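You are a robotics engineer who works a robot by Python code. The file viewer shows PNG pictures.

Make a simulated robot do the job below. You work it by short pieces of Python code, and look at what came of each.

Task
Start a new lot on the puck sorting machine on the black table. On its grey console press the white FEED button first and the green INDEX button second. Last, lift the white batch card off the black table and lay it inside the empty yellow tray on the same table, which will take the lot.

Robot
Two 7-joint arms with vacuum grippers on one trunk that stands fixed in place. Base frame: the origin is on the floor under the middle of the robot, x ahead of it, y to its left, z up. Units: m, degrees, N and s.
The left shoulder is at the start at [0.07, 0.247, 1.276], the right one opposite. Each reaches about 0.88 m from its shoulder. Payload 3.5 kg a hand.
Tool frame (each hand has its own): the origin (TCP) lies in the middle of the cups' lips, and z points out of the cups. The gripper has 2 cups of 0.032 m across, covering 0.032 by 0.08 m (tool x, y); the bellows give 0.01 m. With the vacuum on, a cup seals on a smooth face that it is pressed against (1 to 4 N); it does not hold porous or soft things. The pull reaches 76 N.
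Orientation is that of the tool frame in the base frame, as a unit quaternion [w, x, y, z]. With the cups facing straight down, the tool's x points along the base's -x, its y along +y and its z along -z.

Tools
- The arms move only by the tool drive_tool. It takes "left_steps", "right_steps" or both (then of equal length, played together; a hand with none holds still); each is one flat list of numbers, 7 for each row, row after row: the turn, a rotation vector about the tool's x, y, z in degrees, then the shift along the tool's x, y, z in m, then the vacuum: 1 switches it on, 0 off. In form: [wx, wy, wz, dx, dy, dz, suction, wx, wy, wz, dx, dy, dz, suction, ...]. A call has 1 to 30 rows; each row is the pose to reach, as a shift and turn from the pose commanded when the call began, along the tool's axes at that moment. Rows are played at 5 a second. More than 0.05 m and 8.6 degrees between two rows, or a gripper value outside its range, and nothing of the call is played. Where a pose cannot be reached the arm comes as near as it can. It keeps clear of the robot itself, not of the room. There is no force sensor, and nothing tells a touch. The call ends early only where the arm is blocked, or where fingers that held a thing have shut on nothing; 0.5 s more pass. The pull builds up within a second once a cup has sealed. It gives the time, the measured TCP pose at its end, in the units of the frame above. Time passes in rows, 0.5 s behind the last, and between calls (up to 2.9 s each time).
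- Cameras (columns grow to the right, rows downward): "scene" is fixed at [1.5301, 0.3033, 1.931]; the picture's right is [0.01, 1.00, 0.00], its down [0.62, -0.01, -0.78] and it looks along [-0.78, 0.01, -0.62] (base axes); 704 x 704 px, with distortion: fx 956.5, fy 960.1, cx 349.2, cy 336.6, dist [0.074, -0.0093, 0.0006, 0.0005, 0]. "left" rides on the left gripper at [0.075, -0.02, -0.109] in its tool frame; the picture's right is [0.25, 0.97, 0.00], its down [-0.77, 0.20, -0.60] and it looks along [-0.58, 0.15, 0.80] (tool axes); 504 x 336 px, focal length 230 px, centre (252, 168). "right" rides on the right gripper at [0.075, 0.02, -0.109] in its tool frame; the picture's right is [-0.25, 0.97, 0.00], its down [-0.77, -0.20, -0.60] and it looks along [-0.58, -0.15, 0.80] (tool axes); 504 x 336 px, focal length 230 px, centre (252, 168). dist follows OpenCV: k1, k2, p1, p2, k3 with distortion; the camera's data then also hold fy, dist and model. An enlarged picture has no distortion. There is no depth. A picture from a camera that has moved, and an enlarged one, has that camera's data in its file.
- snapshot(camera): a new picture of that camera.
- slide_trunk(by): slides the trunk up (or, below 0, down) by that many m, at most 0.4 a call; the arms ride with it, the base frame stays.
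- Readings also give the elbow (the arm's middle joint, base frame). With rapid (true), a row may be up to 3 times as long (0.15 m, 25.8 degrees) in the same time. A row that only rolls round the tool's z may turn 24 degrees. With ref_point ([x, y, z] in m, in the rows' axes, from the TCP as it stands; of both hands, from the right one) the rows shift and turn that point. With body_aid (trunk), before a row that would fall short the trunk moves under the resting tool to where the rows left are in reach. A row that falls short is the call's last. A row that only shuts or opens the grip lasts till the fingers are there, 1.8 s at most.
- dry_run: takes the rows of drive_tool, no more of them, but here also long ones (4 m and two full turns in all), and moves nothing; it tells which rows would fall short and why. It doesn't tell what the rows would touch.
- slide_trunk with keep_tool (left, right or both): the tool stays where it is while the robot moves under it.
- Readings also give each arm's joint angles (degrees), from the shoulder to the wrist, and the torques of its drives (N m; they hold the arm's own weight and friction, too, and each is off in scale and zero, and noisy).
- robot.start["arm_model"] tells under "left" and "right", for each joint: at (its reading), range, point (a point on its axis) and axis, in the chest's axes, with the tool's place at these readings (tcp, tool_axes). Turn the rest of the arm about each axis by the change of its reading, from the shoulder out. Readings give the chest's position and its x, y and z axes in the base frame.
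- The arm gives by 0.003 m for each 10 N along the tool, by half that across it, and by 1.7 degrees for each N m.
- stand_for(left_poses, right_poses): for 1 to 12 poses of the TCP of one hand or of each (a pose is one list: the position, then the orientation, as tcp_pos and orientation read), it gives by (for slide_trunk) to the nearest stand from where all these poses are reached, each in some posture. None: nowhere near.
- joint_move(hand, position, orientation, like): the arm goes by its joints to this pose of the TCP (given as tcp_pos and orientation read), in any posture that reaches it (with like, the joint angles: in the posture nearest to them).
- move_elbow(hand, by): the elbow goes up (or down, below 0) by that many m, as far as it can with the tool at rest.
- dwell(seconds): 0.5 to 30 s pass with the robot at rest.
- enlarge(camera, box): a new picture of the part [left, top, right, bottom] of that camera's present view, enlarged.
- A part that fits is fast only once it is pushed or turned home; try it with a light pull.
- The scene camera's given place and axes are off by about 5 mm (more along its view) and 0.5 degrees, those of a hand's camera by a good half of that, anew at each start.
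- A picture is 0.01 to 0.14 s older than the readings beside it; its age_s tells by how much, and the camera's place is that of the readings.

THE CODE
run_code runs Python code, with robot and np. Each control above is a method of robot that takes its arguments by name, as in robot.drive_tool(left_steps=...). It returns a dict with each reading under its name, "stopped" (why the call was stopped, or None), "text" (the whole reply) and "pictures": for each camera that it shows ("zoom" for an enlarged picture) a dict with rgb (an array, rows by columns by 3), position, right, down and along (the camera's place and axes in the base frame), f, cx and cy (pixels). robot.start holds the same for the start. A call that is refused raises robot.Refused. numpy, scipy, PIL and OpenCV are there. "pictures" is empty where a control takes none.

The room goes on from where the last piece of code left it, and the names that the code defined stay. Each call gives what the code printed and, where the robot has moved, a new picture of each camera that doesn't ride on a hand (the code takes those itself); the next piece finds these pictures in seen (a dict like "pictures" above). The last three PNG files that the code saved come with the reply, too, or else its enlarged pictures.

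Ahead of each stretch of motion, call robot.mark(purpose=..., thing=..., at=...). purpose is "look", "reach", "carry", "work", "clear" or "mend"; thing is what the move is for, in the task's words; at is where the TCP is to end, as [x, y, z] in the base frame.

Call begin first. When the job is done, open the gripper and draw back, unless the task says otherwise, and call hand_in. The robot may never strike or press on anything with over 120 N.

Request:
begin()

```text
The code runs in /workdir/runs/start0.
time_s: 0.0
left_tcp_pos: [0.4504, 0.4621, 1.3041]
left_orientation: [0.0, 0.0, 1.0, 0.0]
left_joint angles: [152.4, -4.7, -56.7, 97.2, -54.6, -58.4, -2.5]
left_joint torques: [10.93, -4.39, -1.21, -4.58, 0.06, 0.03, -0.15]
left_elbow: [0.2521, 0.2433, 1.5875]
right_tcp_pos: [0.457, 0.0448, 1.323]
right_orientation: [0.0, -0.001, 1.0, 0.0]
right_joint angles: [148.2, -6.6, 62.9, 80.5, 66.7, -62.5, -4.1]
right_joint torques: [14.3, 7.54, 3.51, -6.43, -0.04, 0.11, -0.34]
right_elbow: [0.2673, -0.1779, 1.566]
trunk travel left (down, up): [-0.771, 0.069]
chest position: [0.0003, -0.0004, 1.2755]
chest axes: [[1.0, 0.0004, -0.0002], [-0.0004, 1.0, -0.0002], [0.0002, 0.0002, 1.0]]
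at 0 s; pictures: scene
```

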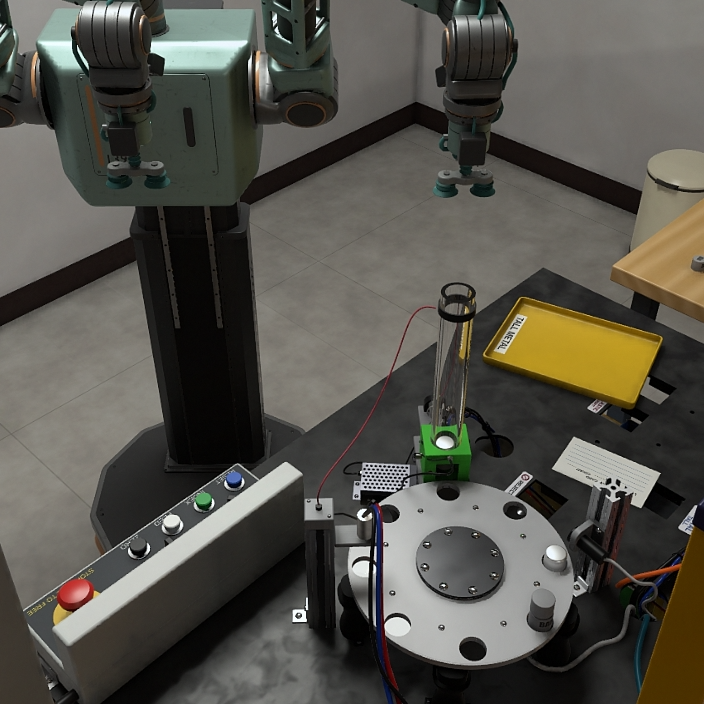

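```python
from PIL import Image
import json
print(robot.start.keys())
print(robot.start['arm_model'])
P=robot.start['pictures']['scene']; print({k:v for k,v in P.items() if k!='rgb'})
def sv(p,n,s=1):
    im=Image.fromarray(np.asarray(p['rgb']).astype('uint8'))
    if s!=1: im=im.resize((int(im.width*s),int(im.height*s)),Image.LANCZOS)
    im.save(n)
z1=robot.enlarge(camera='scene',box=[100,440,280,620])['pictures']['zoom']; sv(z1,'z1.png')
L0=robot.snapshot(camera='left')['pictures']['left']; sv(L0,'L0.png',2)
R0=robot.snapshot(camera='right')['pictures']['right']; sv(R0,'R0.png',2)
for p in (z1,L0,R0): print({k:v for k,v in p.items() if k!='rgb'},p['rgb'].shape)
```

```text
dict_keys(['stopped', 'text', 'time_s', 'left_tcp_pos', 'left_orientation', 'left_joint angles', 'left_joint torques', 'left_elbow', 'right_tcp_pos', 'right_orientation', 'right_joint angles', 'right_joint torques', 'right_elbow', 'trunk travel left (down, up)', 'chest position', 'chest axes', 'pictures', 'arm_model'])
{'left': {'at': [152.42, -4.73, -56.65, 97.23, -54.63, -58.43, -2.49], 'range': [[-66.0, 170.0], [-23.0, 147.0], [-147.0, 147.0], [2.0, 144.0], [-84.0, 84.0], [-115.0, 115.0], [-172.0, 172.0]], 'point': [[0.0698, 0.174, 0.0001], [0.0698, 0.2465, 0.0001], [0.1192, 0.2376, 0.0948], [0.2507, 0.2428, 0.3097], [0.384, 0.4577, 0.2586], [0.4501, 0.4606, 0.218], [0.4501, 0.4606, 0.163]], 'axis': [[0.0, -1.0, -0.0002], [-0.8864, -0.0001, 0.4628], [-0.4613, 0.0827, -0.8834], [-0.7195, 0.5478, 0.4269], [0.523, 0.0228, 0.852], [0.0439, -0.999, -0.0002], [-0.0002, -0.0002, 1.0]], 'slides': [False, False, False, False, False, False, False], 'tcp': [0.4502, 0.4606, 0.028], 'tool_axes': [[-1.0, -0.0004, -0.0002], [-0.0004, 1.0, 0.0002], [0.0002, 0.0002, -1.0]]}, 'right': {'at': [148.22, -6.57, 62.94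, 80.53, 66.7, -62.46, -4.07], 'range': [[-66.0, 170.0], [-23.0, 147.0], [-147.0, 147.0], [2.0, 144.0], [-84.0, 84.0], [-115.0, 115.0], [-172.0, 172.0]], 'point': [[0.0698, -0.1744, 0.0001], [0.0698, -0.2469, 0.0], [0.1259, -0.2347, 0.0906], [0.267, -0.1786, 0.2916], [0.3875, 0.0486, 0.2725], [0.4562, 0.0438, 0.2366], [0.4562, 0.0438, 0.1816]], 'axis': [[0.0, -1.0, -0.0002], [0.8502, 0.0001, -0.5265], [0.523, 0.1142, 0.8446], [-0.7845, 0.4518, 0.4247], [-0.4611, 0.0329, -0.8867], [-0.0704, -0.9975, -0.0004], [0.0002, 0.0004, -1.0]], 'slides': [False, False, False, False, False, False, False], 'tcp': [0.4563, 0.0438, 0.0466], 'tool_axes': [[-1.0, -0.0005, -0.0002], [-0.0005, 1.0, 0.0004], [0.0002, 0.0004, -1.0]]}}
{'position': array([1.5301, 0.3033, 1.931 ]), 'right': array([0.0085, 1.    , 0.    ]), 'down': array([ 0.6217, -0.0053, -0.7832]), 'along': array([-0.7832,  0.0067, -0.6217]), 'f': 956.5, 'cx': 349.2, 'cy': 336.6, 'fy': 960.1, 'dist': array([ 0.074 , -0.0093,  0.0006,  0.0005,  0.    ]), 'model': 'radial', 'age_s': 0.024}
{'position': array([1.5301, 0.3033, 1.931 ]), 'right': array([0.0085, 1.    , 0.    ]), 'down': array([ 0.6217, -0.0053, -0.7832]), 'along': array([-0.7832,  0.0067, -0.6217]), 'f': 3760.7, 'cx': 974.3, 'cy': -400.5, 'age_s': 0.024} (704, 704, 3)
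{'position': array([0.3755, 0.4436, 1.4112]), 'right': array([-2.542e-01,  9.672e-01,  8.000e-04]), 'down': array([0.7716, 0.2023, 0.6031]), 'along': array([ 0.5832,  0.154 , -0.7977]), 'f': 230.5, 'cx': 252.0, 'cy': 168.0, 'age_s': 0.031} (336, 504, 3)
{'position': array([0.3825, 0.0651, 1.4315]), 'right': array([2.523e-01, 9.676e-01, 5.000e-04]), 'down': array([ 0.7711, -0.2014,  0.604 ]), 'along': array([ 0.5845, -0.152 , -0.797 ]), 'f': 230.5, 'cx': 252.0, 'cy': 168.0, 'age_s': 0.033} (336, 504, 3)
at 0 s; pictures: z1.png, L0.png, R0.png
```

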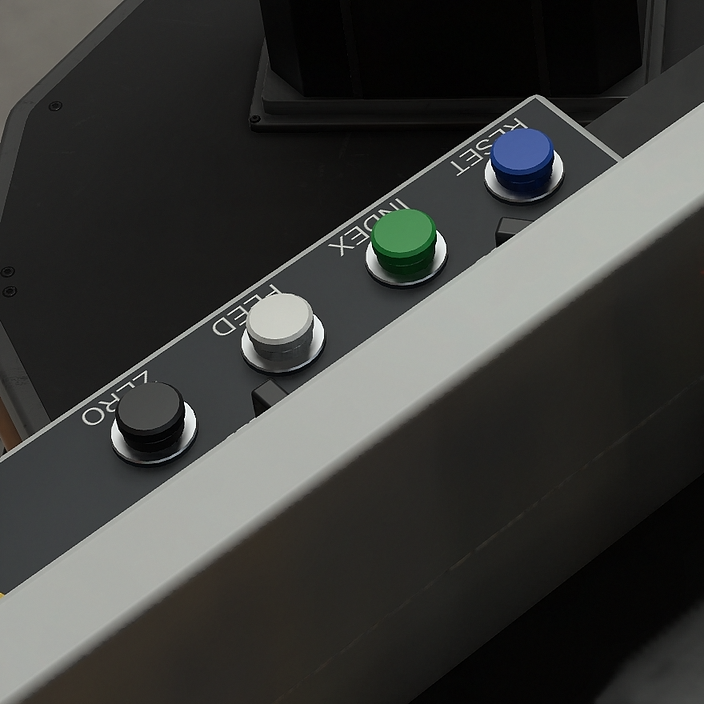

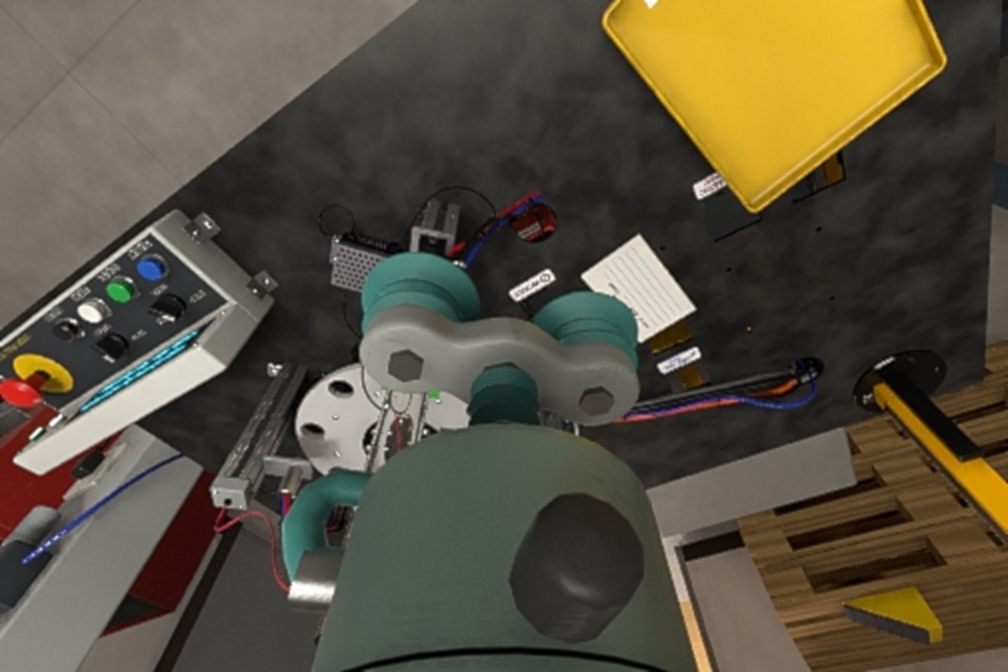

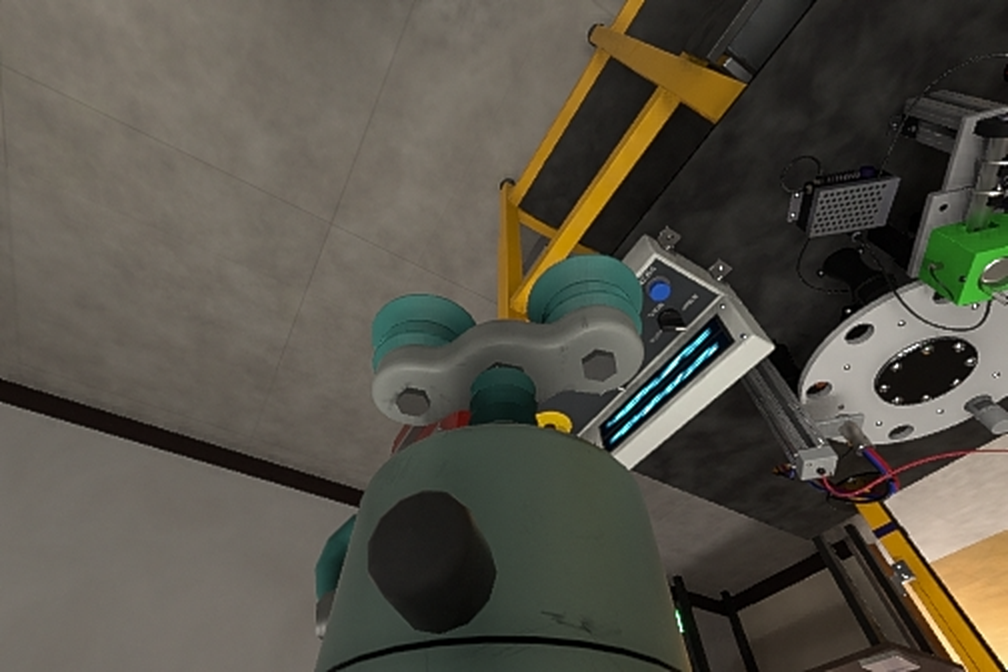

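```python
def zoom(cam,box,n=None):
    p=robot.enlarge(camera=cam,box=box)['pictures']['zoom']
    if n: sv(p,n)
    return p
zl=zoom('left',[0,95,150,245],'zl.png')
zr=zoom('right',[270,105,400,235],'zr.png')
zs=zoom('scene',[0,420,320,704],'zs.png')
for p in (zl,zr,zs): print({k:v for k,v in p.items() if k!='rgb'},p['rgb'].shape)
```

```text
{'position': array([0.3755, 0.4436, 1.4112]), 'right': array([-2.542e-01,  9.672e-01,  8.000e-04]), 'down': array([0.7716, 0.2023, 0.6031]), 'along': array([ 0.5832,  0.154 , -0.7977]), 'f': 516.3, 'cx': 564.5, 'cy': 163.5, 'age_s': 0.031} (336, 504, 3)
{'position': array([0.3825, 0.0651, 1.4315]), 'right': array([2.523e-01, 9.676e-01, 5.000e-04]), 'down': array([ 0.7711, -0.2014,  0.604 ]), 'along': array([ 0.5845, -0.152 , -0.797 ]), 'f': 595.7, 'cx': 37.5, 'cy': 162.8, 'age_s': 0.033} (336, 504, 3)
{'position': array([1.5301, 0.3033, 1.931 ]), 'right': array([0.0085, 1.    , 0.    ]), 'down': array([ 0.6217, -0.0053, -0.7832]), 'along': array([-0.7832,  0.0067, -0.6217]), 'f': 2124.8, 'cx': 768.3, 'cy': -103.0, 'age_s': 0.024} (704, 704, 3)
at 0 s; pictures: zl.png, zr.png, zs.png
```

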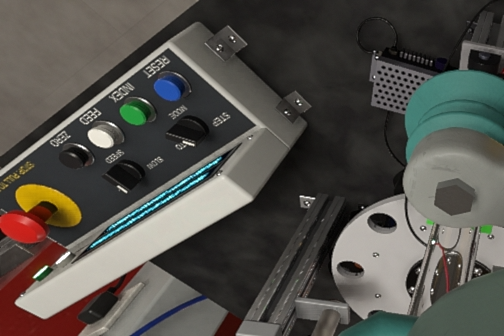

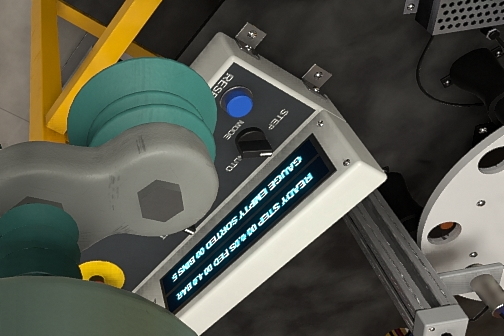

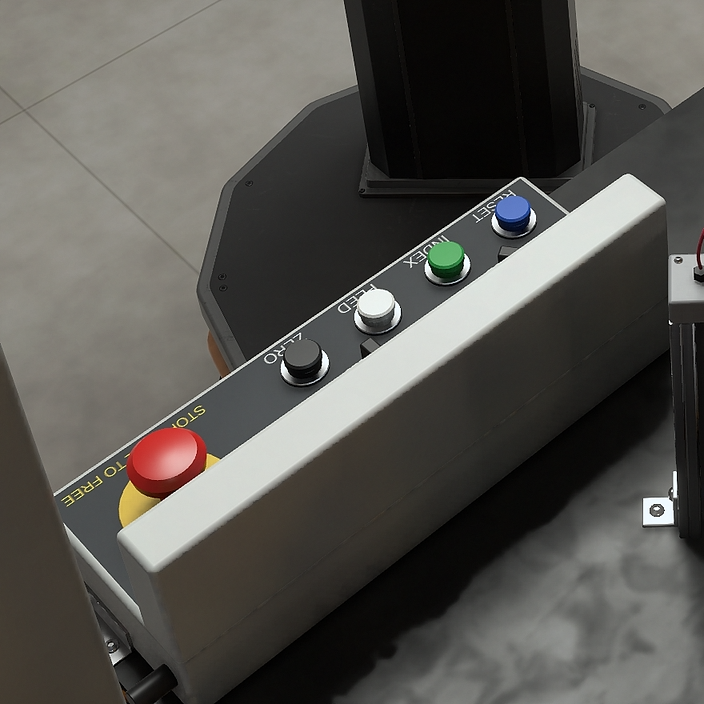

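```python
zc=zoom('scene',[530,400,690,560],'zc.png')
zt=zoom('scene',[470,250,690,470],'zt.png')
zlc=zoom('left',[270,90,380,200],'zlc.png')
for p in (zc,zt,zlc): print({k:v for k,v in p.items() if k!='rgb'},p['rgb'].shape)
```

```text
{'position': array([1.5301, 0.3033, 1.931 ]), 'right': array([0.0085, 1.    , 0.    ]), 'down': array([ 0.6217, -0.0053, -0.7832]), 'along': array([-0.7832,  0.0067, -0.6217]), 'f': 4248.5, 'cx': -796.3, 'cy': -277.7, 'age_s': 0.024} (704, 704, 3)
{'position': array([1.5301, 0.3033, 1.931 ]), 'right': array([0.0085, 1.    , 0.    ]), 'down': array([ 0.6217, -0.0053, -0.7832]), 'along': array([-0.7832,  0.0067, -0.6217]), 'f': 3080.5, 'cx': -385.6, 'cy': 277.2, 'age_s': 0.024} (704, 704, 3)
{'position': array([0.3755, 0.4436, 1.4112]), 'right': array([-2.542e-01,  9.672e-01,  8.000e-04]), 'down': array([0.7716, 0.2023, 0.6031]), 'along': array([ 0.5832,  0.154 , -0.7977]), 'f': 704.0, 'cx': 29.0, 'cy': 238.3, 'age_s': 0.031} (336, 504, 3)
at 0 s; pictures: zc.png, zt.png, zlc.png
```

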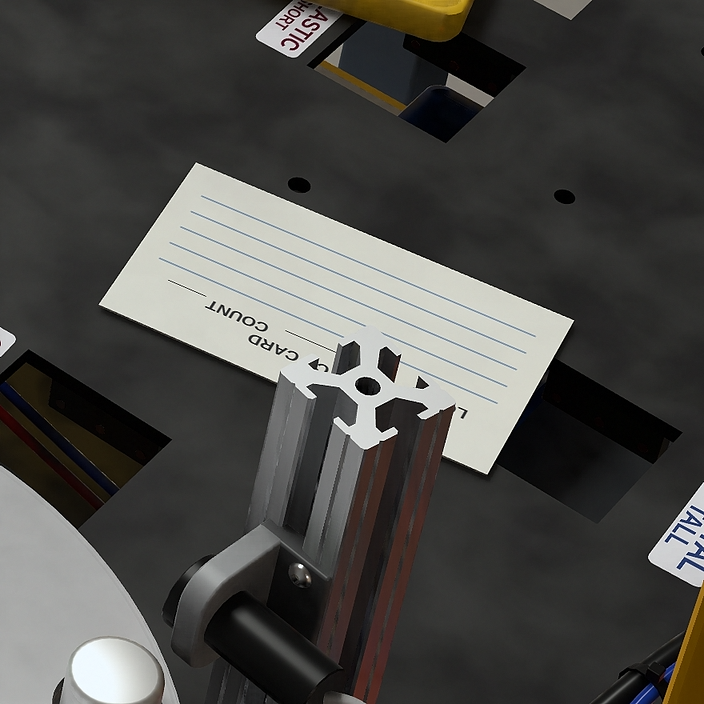

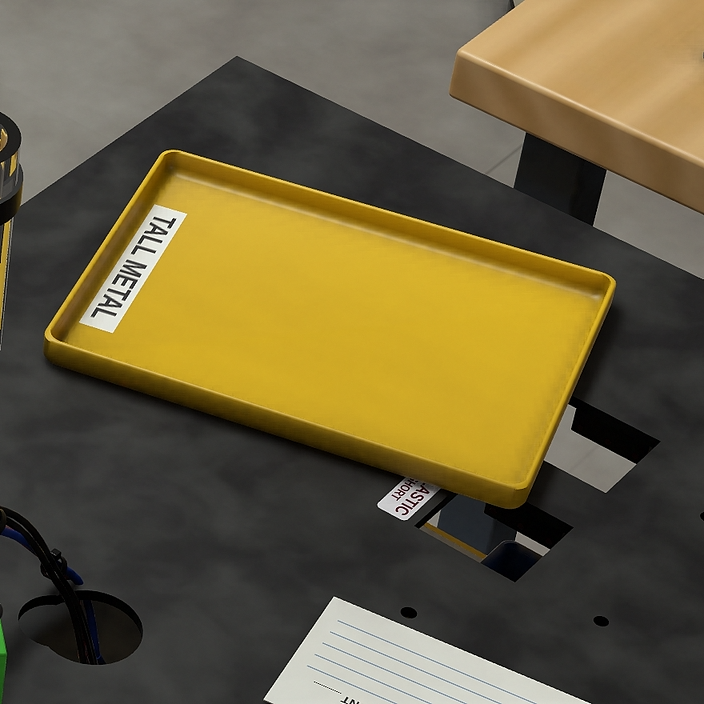

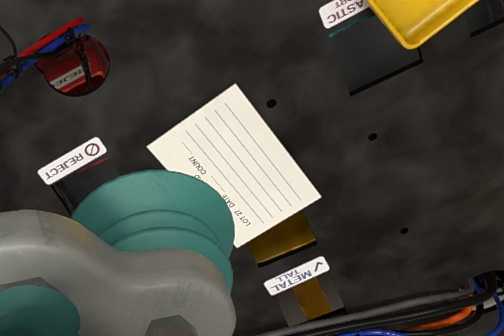

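```python
import cv2
def ray(p,u,v):
    if 'dist' in p:
        K=np.array([[p['f'],0,p['cx']],[0,p['fy'],p['cy']],[0,0,1]])
        x,y=cv2.undistortPoints(np.array([[[u,v]]],float),K,np.array(p['dist']))[0,0]
    else: x,y=(u-p['cx'])/p['f'],(v-p['cy'])/p['f']
    d=np.array(p['along'])+x*np.array(p['right'])+y*np.array(p['down'])
    return np.array(p['position']),d/np.linalg.norm(d)
def tri(*obs):
    A=np.zeros((3,3));b=np.zeros(3);rs=[]
    for p,u,v in obs:
        o,d=ray(p,u,v);M=np.eye(3)-np.outer(d,d);A+=M;b+=M@o;rs.append((o,M))
    X=np.linalg.solve(A,b)
    return X,[round(float(np.linalg.norm(M@(X-o))),4) for o,M in rs]
def onz(p,u,v,z):
    o,d=ray(p,u,v);return o+d*(z-o[2])/d[2]
def proj(p,X):
    d=np.array(X)-p['position'];x=d@p['right']/(d@p['along']);y=d@p['down']/(d@p['along'])
    if 'dist' in p:
        k=p['dist'];r2=x*x+y*y;s=1+k[0]*r2+k[1]*r2*r2
        return np.array([p['cx']+p['f']*(x*s+2*k[2]*x*y+k[3]*(r2+2*x*x)),p['cy']+p['fy']*(y*s+k[2]*(r2+2*y*y)+2*k[3]*x*y)])
    return np.array([p['cx']+p['f']*x,p['cy']+p['f']*y])
np.set_printoptions(precision=4,suppress=True)
for n,a,b in [('blue',(522,151),(168,87)),('green',(404,231),(133,112)),('white',(280,316),(101,135)),('black',(149,407),(71,157))]:
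    print(n,tri((z1,*a),(zl,*b)))
print('blue s-r',tri((z1,522,151),(zr,239,104)))
print('blue l-r',tri((zl,168,87),(zr,239,104)))
print('estop',tri((zs,167,456),(zl,20,227)))
for n,a,b in [('c1',(196,163),(236,84)),('c2',(99,305),(147,147)),('c3',(573,320),(322,198)),('c4',(488,473),(237,247)),('hole',(299,185),(272,103)),('hole2',(564,197),(373,137))]:
    print(n,tri((zc,*a),(zlc,*b)))
zl2=zoom('left',[15,115,111,179],'zl2.png'); sv(zl2,'zl2.png',2)
zr2=zoom('right',[295,155,385,230],'zr2.png')
Image.fromarray(zr2['rgb']).resize((1008,672),Image.LANCZOS).rotate(180-40,expand=True).save('zr2.png')
zr3=zoom('right',[305,110,395,175],'zr3.png'); sv(zr3,'zr3.png',2)
```

```text
blue (array([0.6713, 0.1643, 1.016 ]), [0.0033, 0.0033])
green (array([0.7064, 0.1293, 1.0162]), [0.0033, 0.0033])
white (array([0.7415, 0.0942, 1.0157]), [0.0036, 0.0036])
black (array([0.7773, 0.0589, 1.0152]), [0.0038, 0.0038])
blue s-r (array([0.67  , 0.1605, 1.0166]), [0.0009, 0.0009])
blue l-r (array([0.6774, 0.1619, 1.0069]), [0.0005, 0.0005])
estop (array([0.8623, 0.0073, 1.0394]), [0.0032, 0.0032])
c1 (array([0.5401, 0.6346, 0.9601]), [0.0002, 0.0002])
c2 (array([0.6026, 0.5925, 0.9597]), [0.0005, 0.0005])
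c3 (array([0.6105, 0.739 , 0.9599]), [0.0002, 0.0002])
c4 (array([0.6721, 0.6972, 0.9586]), [0.0002, 0.0002])
hole (array([0.548 , 0.6667, 0.9575]), [0.0, 0.0])
hole2 (array([0.5542, 0.7508, 0.9573]), [0.0004, 0.0004])
at 0 s; pictures: zl2.png, zr2.png, zr3.png
```

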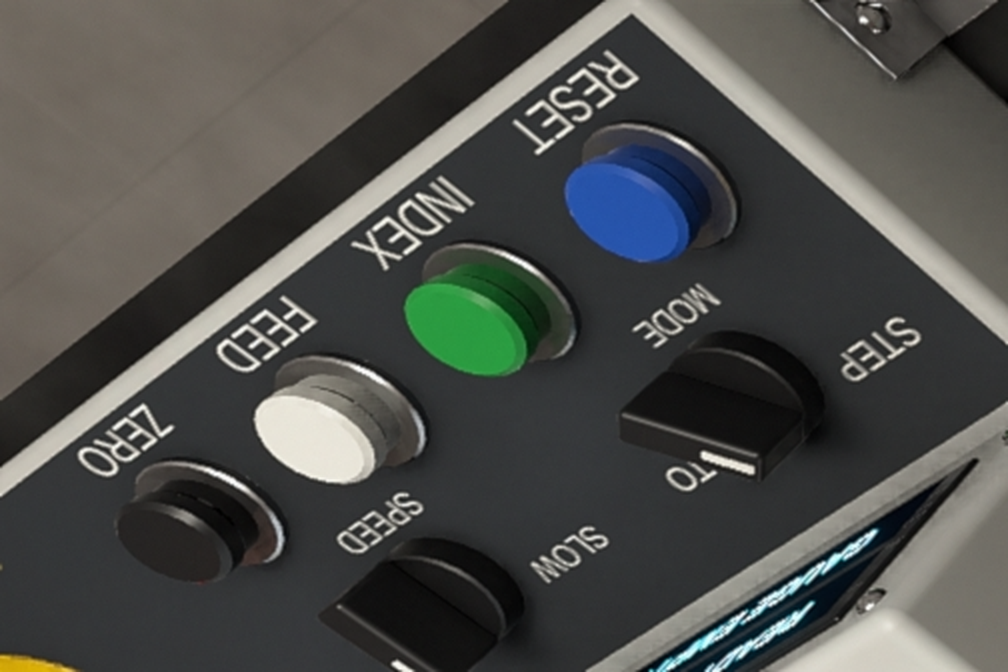

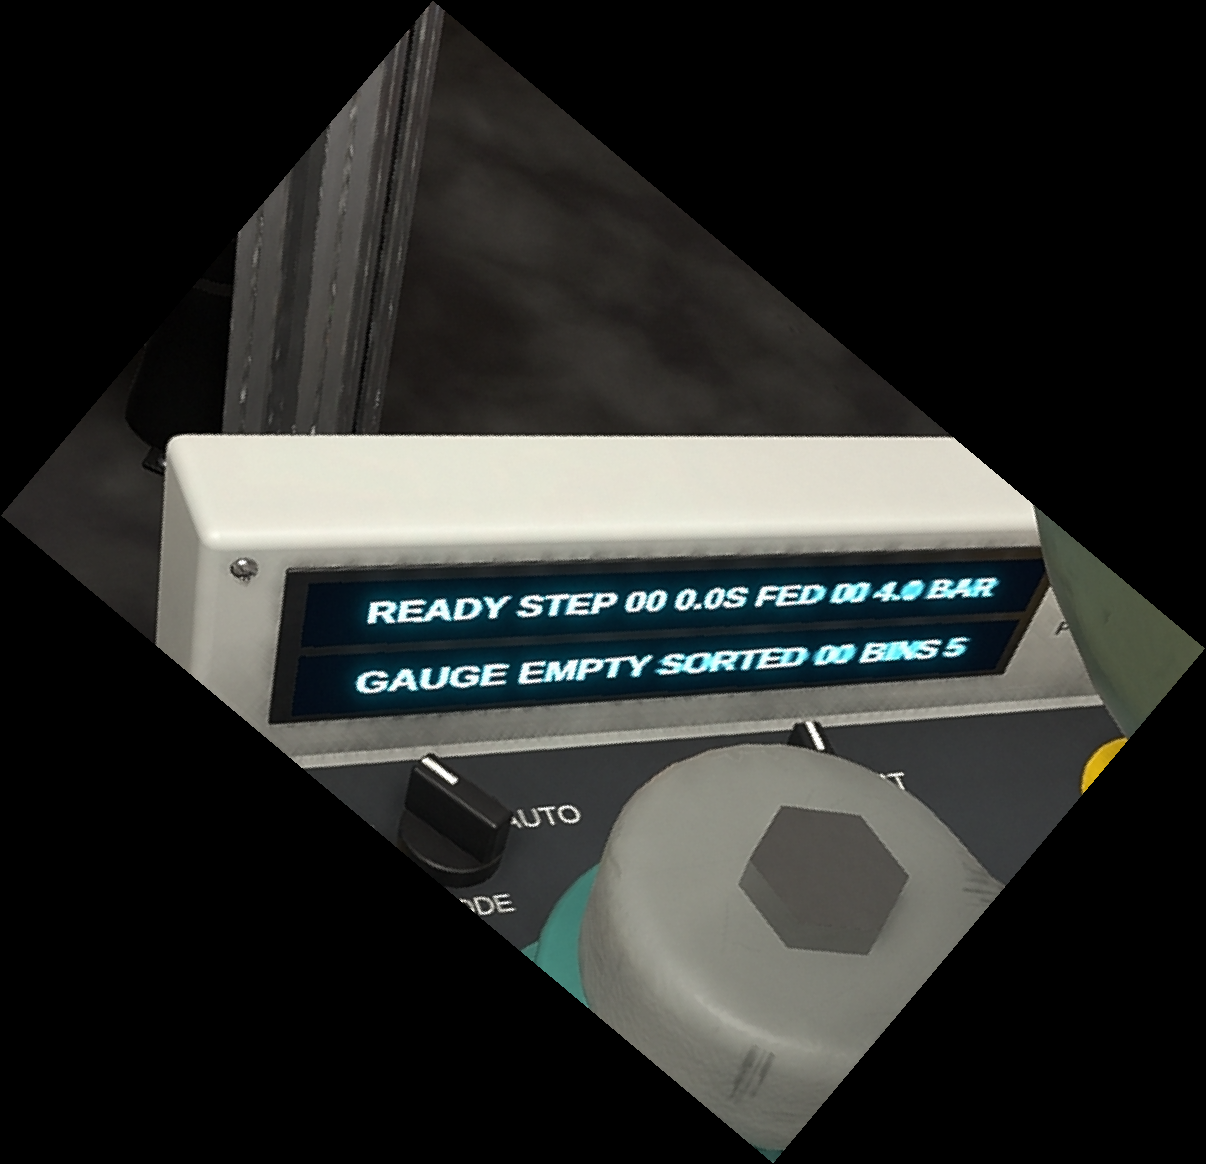

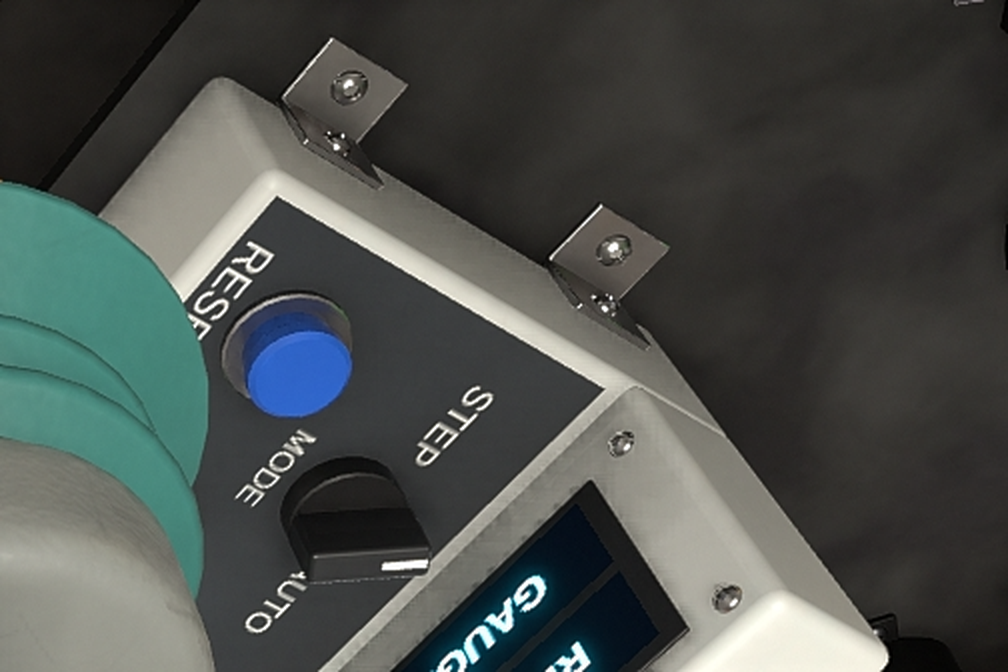

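```python
from scipy.spatial.transform import Rotation as Rot, Slerp
from scipy.optimize import least_squares
def q2R(q): return Rot.from_quat([q[1],q[2],q[3],q[0]])
def R2q(R): x,y,z,w=R.as_quat(); return [float(w),float(x),float(y),float(z)]
DOWN=q2R([0,0,1,0])
def ori(yaw,lean=0,leandir=0):
    # tool z leans toward azimuth leandir
    a=np.radians(leandir); ax=np.array([np.sin(a),-np.cos(a),0])
    return Rot.from_rotvec(ax*np.radians(lean))*Rot.from_euler('z',yaw,degrees=True)*DOWN
print(ori(0,10,0).apply([0,0,1]))
W=np.array([0.742,0.092,1.014]);G=np.array([0.707,0.127,1.014])
back=np.array([.7071,.7071,0])
for hand in ('left','right'):
  for lean in (0,5,10,15,20):
    ld={'left':-13,'right':27}[hand]
    R=ori(-45,lean,ld)
    ps=[list(map(float,B-0.024*R.apply([0,1,0])+np.array([0,0,dz])))+R2q(R) for B in (W,G) for dz in (0.04,-0.015)]
    r=robot.stand_for(**{hand+'_poses':ps})
    print(hand,lean,r['text'])
AM=robot.start['arm_model']
def fk(hand,q,chest=np.array([0,0,1.2755])):
    m=AM[hand];R=np.eye(3);t=np.zeros(3);pts=[]
    for i in range(7):
        p=np.array(m['point'][i]);a=np.array(m['axis'][i]);a=a/np.linalg.norm(a)
        pts.append(R@p+t+chest)
        Ri=Rot.from_rotvec(a*np.radians(q[i]-m['at'][i])).as_matrix()
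        t=R@(p-Ri@p)+t;R=R@Ri
    return R@np.array(m['tcp'])+t+chest,R@np.array(m['tool_axes']).T,np.array(pts)
print(fk('left',robot.start['left_joint angles']))
```

```text
[ 0.1736  0.     -0.9848]
left 0 by: None
left 5 by: None
left 10 by: 0.0
left 15 by: -0.1
left 20 by: -0.1
right 0 by: None
right 5 by: None
right 10 by: None
right 15 by: None
right 20 by: None
(array([0.4502, 0.4611, 1.3035]), array([[-1.    , -0.0015,  0.0007],
       [-0.0015,  1.    ,  0.0008],
       [-0.0007,  0.0008, -1.    ]]), array([[0.0698, 0.174 , 1.2756],
       [0.0698, 0.2465, 1.2756],
       [0.1192, 0.2377, 1.3703],
       [0.2508, 0.243 , 1.5852],
       [0.3839, 0.458 , 1.5341],
       [0.45  , 0.461 , 1.4935],
       [0.45  , 0.4611, 1.4385]]))
at 0 s; pictures: scene
```

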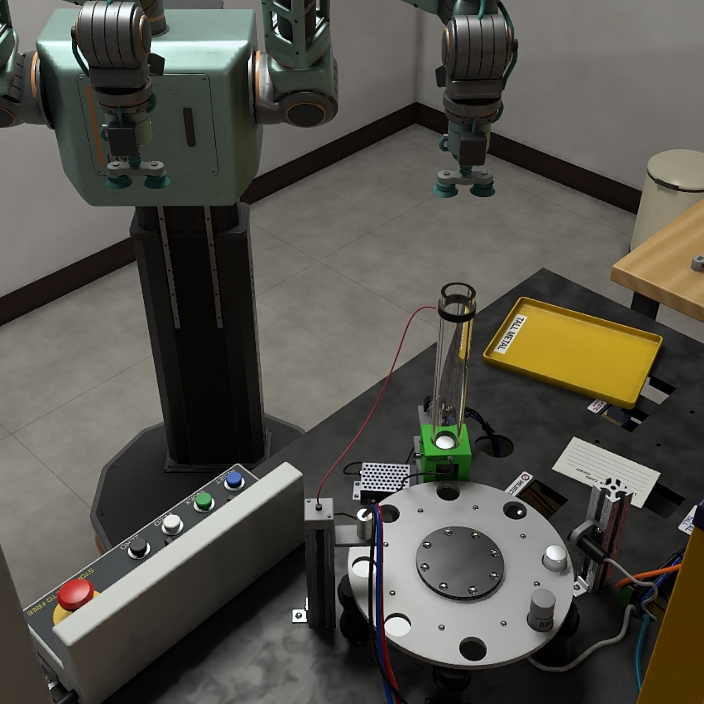

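```python
za=zoom('scene',[280,270,540,530],'za.png')
zb=zoom('left',[90,160,282,288],'zb.png'); sv(zb,'zb.png',2)
zd=zoom('right',[330,90,504,270],'zd.png'); sv(zd,'zd.png',2)
```

```text
at 0 s; pictures: za.png, zb.png, zd.png
```

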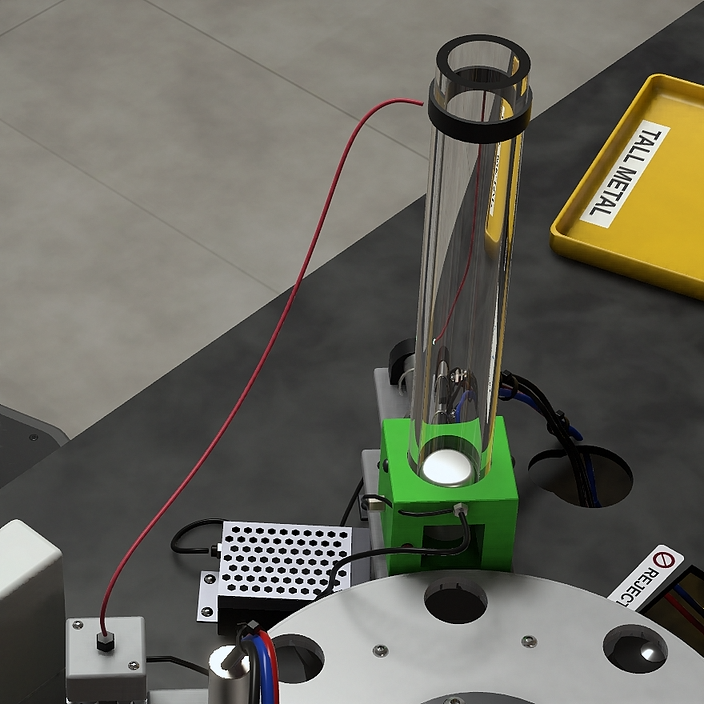

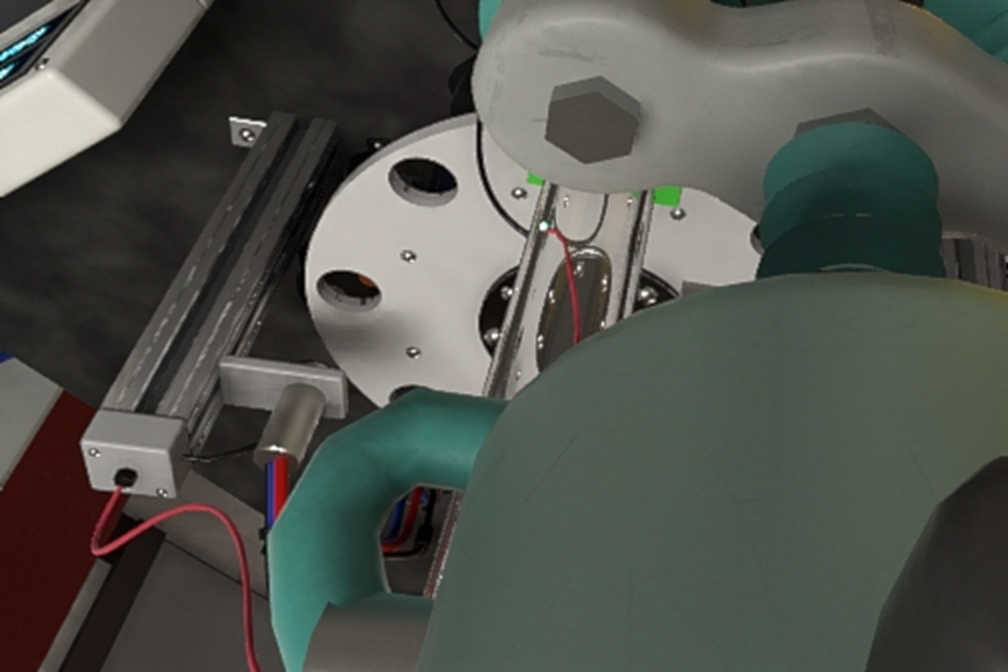

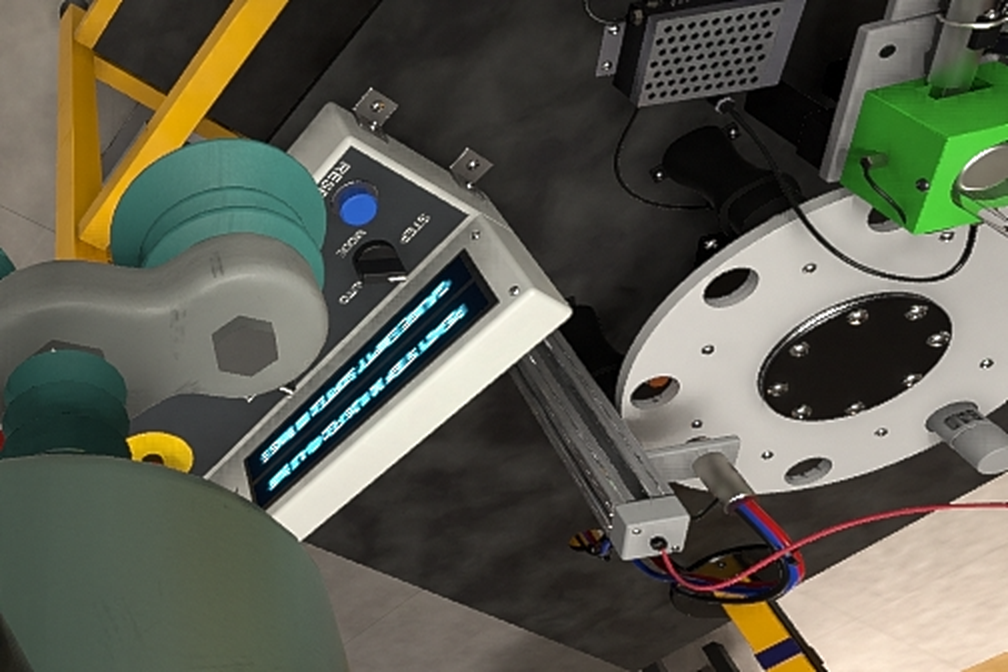

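```python
zgl=zoom('scene',[405,90,523,208],'zgl.png')
zgr=zoom('scene',[75,85,193,203],'zgr.png')
zm=zoom('scene',[280,440,544,704],'zm.png')
for h,p in (('left',zgl),('right',zgr)):
    T=np.array(robot.start[h+'_tcp_pos'])
    print(h,[proj(p,T+[0,s*0.024,0]) for s in (-1,1)])
```

```text
left [array([249.5608, 627.7409]), array([471.6026, 626.7812])]
right [array([259.12  , 602.7405]), array([486.2357, 601.7753])]
at 0 s; pictures: zgl.png, zgr.png, zm.png
```

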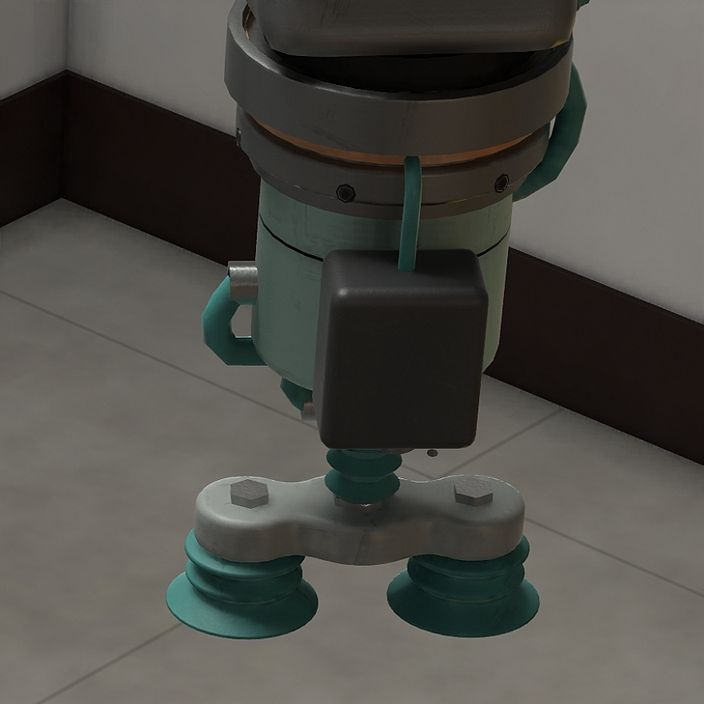

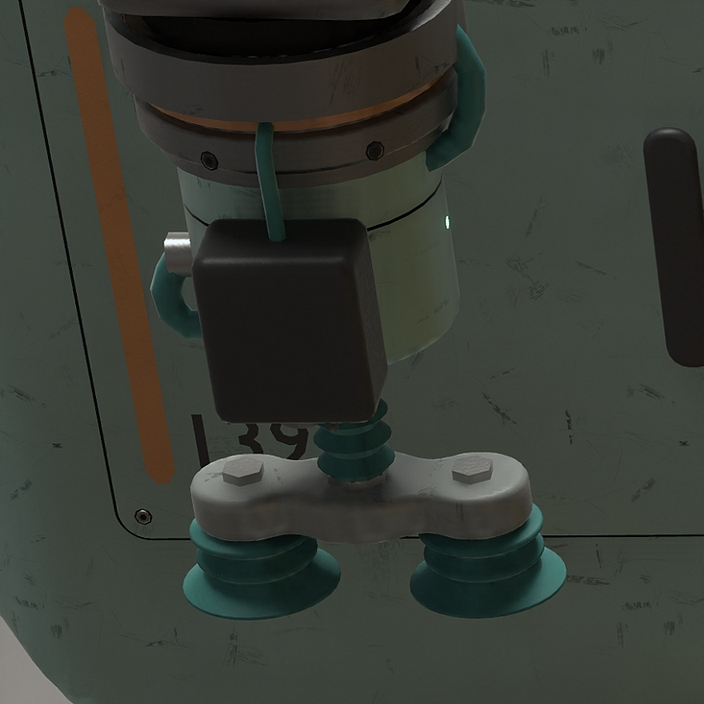

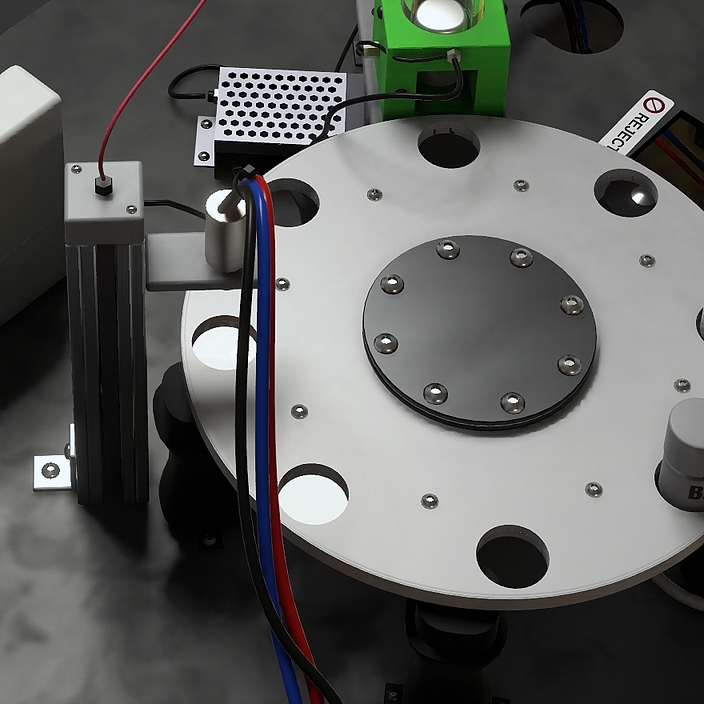

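```python
h=lambda u,v:(u/2,v/2)
OBS={
'blue':[('s',z1,522,151),('l',zl2,*h(628,212)),('r',zr3,*h(299,374))],
'green':[('s',z1,404,231),('l',zl2,*h(465,329))],
'white':[('s',z1,280,316),('l',zl2,*h(314,438))],
'black':[('s',z1,149,407),('l',zl2,*h(174,540))],
'pcorner':[('s',z1,538,98),('l',zl2,*h(632,13)),('r',zr3,*h(277,196))],
'br1':[('l',zl2,*h(873,17)),('r',zr3,*h(349,88))],
'br2':[('l',zl,297,103),('r',zr3,*h(612,249))],
'ps1':[('s',zm,76,169),('l',zb,*h(94,452)),('r',zd,*h(636,531))],
'ps2':[('s',zm,131,209),('l',zb,*h(163,492)),('r',zd,*h(675,547))],
'pfoot':[('s',zm,51,470),('l',zb,*h(247,133))],
'd1':[('s',zm,375,194),('l',zb,*h(519,192)),('r',zd,*h(809,268))],
'd2':[('s',zm,282,285),('l',zb,*h(408,256)),('r',zd,*h(708,349))],
'd3':[('s',zm,299,411),('l',zb,*h(413,352)),('r',zd,*h(697,424))],
'd4':[('s',zm,430,501),('r',zd,*h(767,455))],
'd5':[('s',zm,594,489),('r',zd,*h(881,432))],
'c1':[('s',zc,196,163),('l',zlc,236,84)],'c2':[('s',zc,99,305),('l',zlc,147,147)],'c3':[('s',zc,573,320),('l',zlc,322,198)],'c4':[('s',zc,488,473),('l',zlc,237,247)],
'h1':[('s',zc,299,185),('l',zlc,272,103)],'h2':[('s',zc,564,197),('l',zlc,373,137)],
}
for n,o in OBS.items(): print(n,tri(*[x[1:] for x in o]))
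TL=np.array(robot.start['left_tcp_pos']);TR=np.array(robot.start['right_tcp_pos'])
KN=[('s',zgl,242,601.5,TL+[0,-.024,0]),('s',zgl,463,600.5,TL+[0,.024,0]),('s',zgr,262,581.5,TR+[0,-.024,0]),('s',zgr,489,580.5,TR+[0,.024,0])]
def corr(p,c):
    B=np.array([p['right'],p['down'],p['along']]).T
    B2=B@Rot.from_rotvec(c[:3]).as_matrix()
    q=dict(p);q['right'],q['down'],q['along']=B2.T;q['position']=np.array(p['position'])+B@c[3:]
    return q
def BA():
    global CAL,PT
    names=list(OBS);X0=np.array([tri(*[x[1:] for x in OBS[n]])[0] for n in names])
    sig={'s':np.array([.006]*3+[.004,.004,.008]),'l':np.array([.0035]*3+[.002,.002,.004]),'r':np.array([.0035]*3+[.002,.002,.004])}
    def res(x):
        C={k:x[6*i:6*i+6] for i,k in enumerate('slr')};X=x[18:].reshape(-1,3);r=[C[k]/sig[k] for k in 'slr']
        for n,Xi in zip(names,X):
            for k,p,u,v in OBS[n]:
                r.append((proj(corr(p,C[k]),Xi)-[u,v])/p['f']/(0.0005 if k=='s' else 0.0018))
        for k,p,u,v,Xi in KN: r.append((proj(corr(p,C[k]),Xi)-[u,v])/p['f']/(0.0007 if k=='s' else 0.003))
        return np.concatenate(r)
    s=least_squares(res,np.r_[np.zeros(18),X0.ravel()],loss='soft_l1',x_scale=0.003)
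    CAL={k:s.x[6*i:6*i+6] for i,k in enumerate('slr')};PT=dict(zip(names,s.x[18:].reshape(-1,3)))
    cov=np.linalg.inv(s.jac.T@s.jac);sd=np.sqrt(np.diag(cov))[18:].reshape(-1,3)
    print(CAL,s.cost,np.abs(s.fun).max())
    for n,e in zip(names,sd): print(n,PT[n],e)
BA()
```

```text
blue (array([0.6732, 0.1628, 1.0164]), [0.0029, 0.0045, 0.0027])
green (array([0.7082, 0.1298, 1.0181]), [0.0035, 0.0035])
white (array([0.7435, 0.0948, 1.018 ]), [0.0036, 0.0036])
black (array([0.7791, 0.0596, 1.0173]), [0.0039, 0.0039])
pcorner (array([0.6378, 0.1637, 1.0048]), [0.0026, 0.0041, 0.003])
br1 (array([0.6469, 0.1874, 0.9637]), [0.0062, 0.0062])
br2 (array([0.7055, 0.2468, 0.9494]), [0.0016, 0.0016])
ps1 (array([0.8272, 0.2667, 1.1434]), [0.003, 0.0046, 0.0031])
ps2 (array([0.8482, 0.2894, 1.1431]), [0.003, 0.0048, 0.0032])
pfoot (array([0.8375, 0.2521, 0.9584]), [0.003, 0.003])
d1 (array([0.7544, 0.3966, 1.0447]), [0.0022, 0.0035, 0.0036])
d2 (array([0.8055, 0.353 , 1.0444]), [0.0021, 0.0038, 0.0031])
d3 (array([0.872 , 0.3577, 1.0445]), [0.0021, 0.004, 0.0031])
d4 (array([0.9148, 0.4061, 1.0442]), [0.0017, 0.0017])
d5 (array([0.9099, 0.473 , 1.0442]), [0.002, 0.002])
c1 (array([0.5401, 0.6346, 0.9601]), [0.0002, 0.0002])
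c2 (array([0.6026, 0.5925, 0.9597]), [0.0005, 0.0005])
c3 (array([0.6105, 0.739 , 0.9599]), [0.0002, 0.0002])
c4 (array([0.6721, 0.6972, 0.9586]), [0.0002, 0.0002])
h1 (array([0.548 , 0.6667, 0.9575]), [0.0, 0.0])
h2 (array([0.5542, 0.7508, 0.9573]), [0.0004, 0.0004])
{'s': array([-0.0024, -0.0017,  0.0015,  0.0028,  0.0032, -0.0066]), 'l': array([-0.0002, -0.0031,  0.0032, -0.0007, -0.0005, -0.0022]), 'r': array([-0.0012,  0.0004,  0.0006,  0.    ,  0.0005, -0.0011])} 14.608092664474453 8.071927883967755
blue [0.6759 0.1611 1.013 ] [0.0016 0.001  0.0017]
green [0.7108 0.1259 1.0131] [0.0017 0.0011 0.0019]
white [0.7461 0.0906 1.0132] [0.0017 0.0011 0.0019]
black [0.7819 0.055  1.0127] [0.0018 0.0012 0.002 ]
pcorner [0.6402 0.1621 1.0011] [0.0017 0.001  0.0018]
br1 [0.6471 0.1856 0.9679] [0.0054 0.0012 0.0025]
br2 [0.7021 0.2453 0.9546] [0.0021 0.0012 0.0025]
ps1 [0.8314 0.2656 1.1416] [0.0016 0.0011 0.0016]
ps2 [0.8527 0.2884 1.1414] [0.0016 0.0011 0.0016]
pfoot [0.8423 0.2491 0.9531] [0.0018 0.0012 0.0022]
d1 [0.7587 0.3966 1.0416] [0.0016 0.0011 0.0018]
d2 [0.8101 0.3526 1.0415] [0.0016 0.0011 0.0018]
d3 [0.8771 0.3572 1.0419] [0.0016 0.0012 0.0019]
d4 [0.9214 0.4084 1.0416] [0.0018 0.0013 0.0021]
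d5 [0.9163 0.4756 1.0415] [0.0018 0.0014 0.0022]
c1 [0.543  0.6366 0.9521] [0.002  0.0014 0.0023]
c2 [0.6064 0.5938 0.9523] [0.0019 0.0013 0.0022]
c3 [0.6147 0.7416 0.9529] [0.0021 0.0017 0.0023]
c4 [0.677  0.6993 0.9522] [0.002  0.0016 0.0023]
h1 [0.5511 0.669  0.9496] [0.002  0.0015 0.0023]
h2 [0.5576 0.754  0.9498] [0.0022 0.0018 0.0024]
at 0 s; pictures: none, as the robot has not moved
```

```python
OBS.pop('br1');BA()
S=lambda p:corr(p,CAL['s']);Lc=lambda p:corr(p,CAL['l']);Rc=lambda p:corr(p,CAL['r'])
print('riser top front corner',tri((S(zs),629,175),(Lc(zl),224,181),(Rc(zr3),*h(778,598))))
print('riser top back corner',tri((S(zs),664,200),(Lc(zl),251,202),(Rc(zr3),*h(885,655))))
print('mode knob',tri((Lc(zl2),*h(728,463)),(Rc(zr3),*h(404,565))))
print('panel rear corner',onz(Rc(zr3),*h(606,388),PT['pcorner'][2]))
print('estop',tri((S(zs),167,456),(Lc(zl),20,227)))
gb=tri((S(za),392,502),(Rc(zd),*h(918,233)));print('green block corner',gb)
gb2=tri((S(za),384,419),(Rc(zd),*h(935,132)));print('green block corner',gb2)
tb=onz(S(za),449,461,gb[0][2]);print('tube base',tb)
o,d=ray(S(za),483,61);print('tube top',o+d*(tb[0]-o[0])/d[0])
# wire
wr=[(668,565),(700,586),(760,567),(820,537),(900,513),(1000,506)]
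ws=np.array([(105,630),(110,590),(135,545),(180,490),(225,430),(262,365),(295,290),(322,220),(345,155),(375,108),(400,101),(422,103)],float)
tt=np.linspace(0,len(ws)-1,300);wsi=np.c_[np.interp(tt,range(len(ws)),ws[:,0]),np.interp(tt,range(len(ws)),ws[:,1])]
for u,v in wr:
    c=[tri((S(za),*w),(Rc(zd),*h(u,v))) for w in wsi];i=np.argmin([x[1][0] for x in c]);print('wire',c[i],wsi[i])
zlt=zoom('left',[290,0,482,128]);sv(zlt,'zlt.png',2)
zlp=zoom('left',[250,150,430,270]);sv(zlp,'zlp.png',2)
zp=zoom('scene',[524,450,704,630],'zp.png')
```

```text
{'s': array([-0.0024, -0.0021,  0.0014,  0.0033,  0.0032, -0.0065]), 'l': array([-0.0003, -0.003 ,  0.0027, -0.0008, -0.0004, -0.002 ]), 'r': array([-0.0011, -0.0001,  0.001 , -0.0001,  0.0004, -0.0022])} 4.854789731315924 0.8482133487100464
blue [0.676  0.1612 1.0131] [0.0016 0.001  0.0017]
green [0.7111 0.126  1.0134] [0.0017 0.0011 0.0019]
white [0.7465 0.0908 1.0135] [0.0017 0.0011 0.0019]
black [0.7822 0.0552 1.013 ] [0.0018 0.0012 0.002 ]
pcorner [0.6403 0.1621 1.0012] [0.0016 0.001  0.0017]
br2 [0.7022 0.2454 0.9547] [0.0022 0.0012 0.0025]
ps1 [0.8316 0.2658 1.1418] [0.0016 0.0011 0.0016]
ps2 [0.8528 0.2885 1.1416] [0.0016 0.0011 0.0016]
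pfoot [0.8425 0.2492 0.9534] [0.0017 0.0012 0.0022]
d1 [0.7587 0.3968 1.0418] [0.0016 0.0011 0.0017]
d2 [0.8102 0.3528 1.0417] [0.0016 0.0011 0.0018]
d3 [0.8772 0.3574 1.0421] [0.0016 0.0012 0.0019]
d4 [0.9215 0.4085 1.0418] [0.0017 0.0013 0.0021]
d5 [0.9164 0.4757 1.0418] [0.0018 0.0014 0.0021]
c1 [0.5432 0.6365 0.9524] [0.002  0.0014 0.0022]
c2 [0.6065 0.5937 0.9525] [0.0019 0.0013 0.0021]
c3 [0.6148 0.7415 0.9531] [0.0021 0.0017 0.0023]
c4 [0.6771 0.6992 0.9524] [0.002  0.0016 0.0023]
h1 [0.5512 0.6689 0.9499] [0.002  0.0015 0.0023]
h2 [0.5576 0.7538 0.9501] [0.0021 0.0018 0.0024]
riser top front corner (array([0.7092, 0.2334, 1.0744]), [0.0003, 0.0018, 0.0018])
riser top back corner (array([0.7283, 0.2536, 1.0749]), [0.0001, 0.0015, 0.0015])
mode knob (array([0.7221, 0.1776, 1.025 ]), [0.0001, 0.0001])
panel rear corner [0.7048 0.2273 1.0012]
estop (array([0.8657, 0.0026, 1.0355]), [0.0006, 0.0006])
green block corner (array([0.7079, 0.4045, 1.0851]), [0.0012, 0.0012])
green block corner (array([0.6525, 0.4021, 1.0813]), [0.0021, 0.0021])
tube base [0.6828 0.4316 1.0851]
tube top [0.6828 0.4317 1.3125]
wire (array([0.8463, 0.2772, 1.1551]), [0.0002, 0.0002]) [105. 630.]
wire (array([0.8382, 0.2814, 1.174 ]), [0.0, 0.0]) [114.4314 582.0234]
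wire (array([0.8123, 0.2986, 1.1833]), [0.0002, 0.0002]) [157.5753 517.408 ]
wire (array([0.7863, 0.316 , 1.188 ]), [0.0001, 0.0001]) [200.6187 462.5084]
wire (array([0.7591, 0.334 , 1.1989]), [0.0002, 0.0002]) [244.4281 395.8696]
wire (array([0.7349, 0.3494, 1.2171]), [0.0, 0.0]) [280.3211 323.3612]
at 0 s; pictures: zlt.png, zlp.png, zp.png
```

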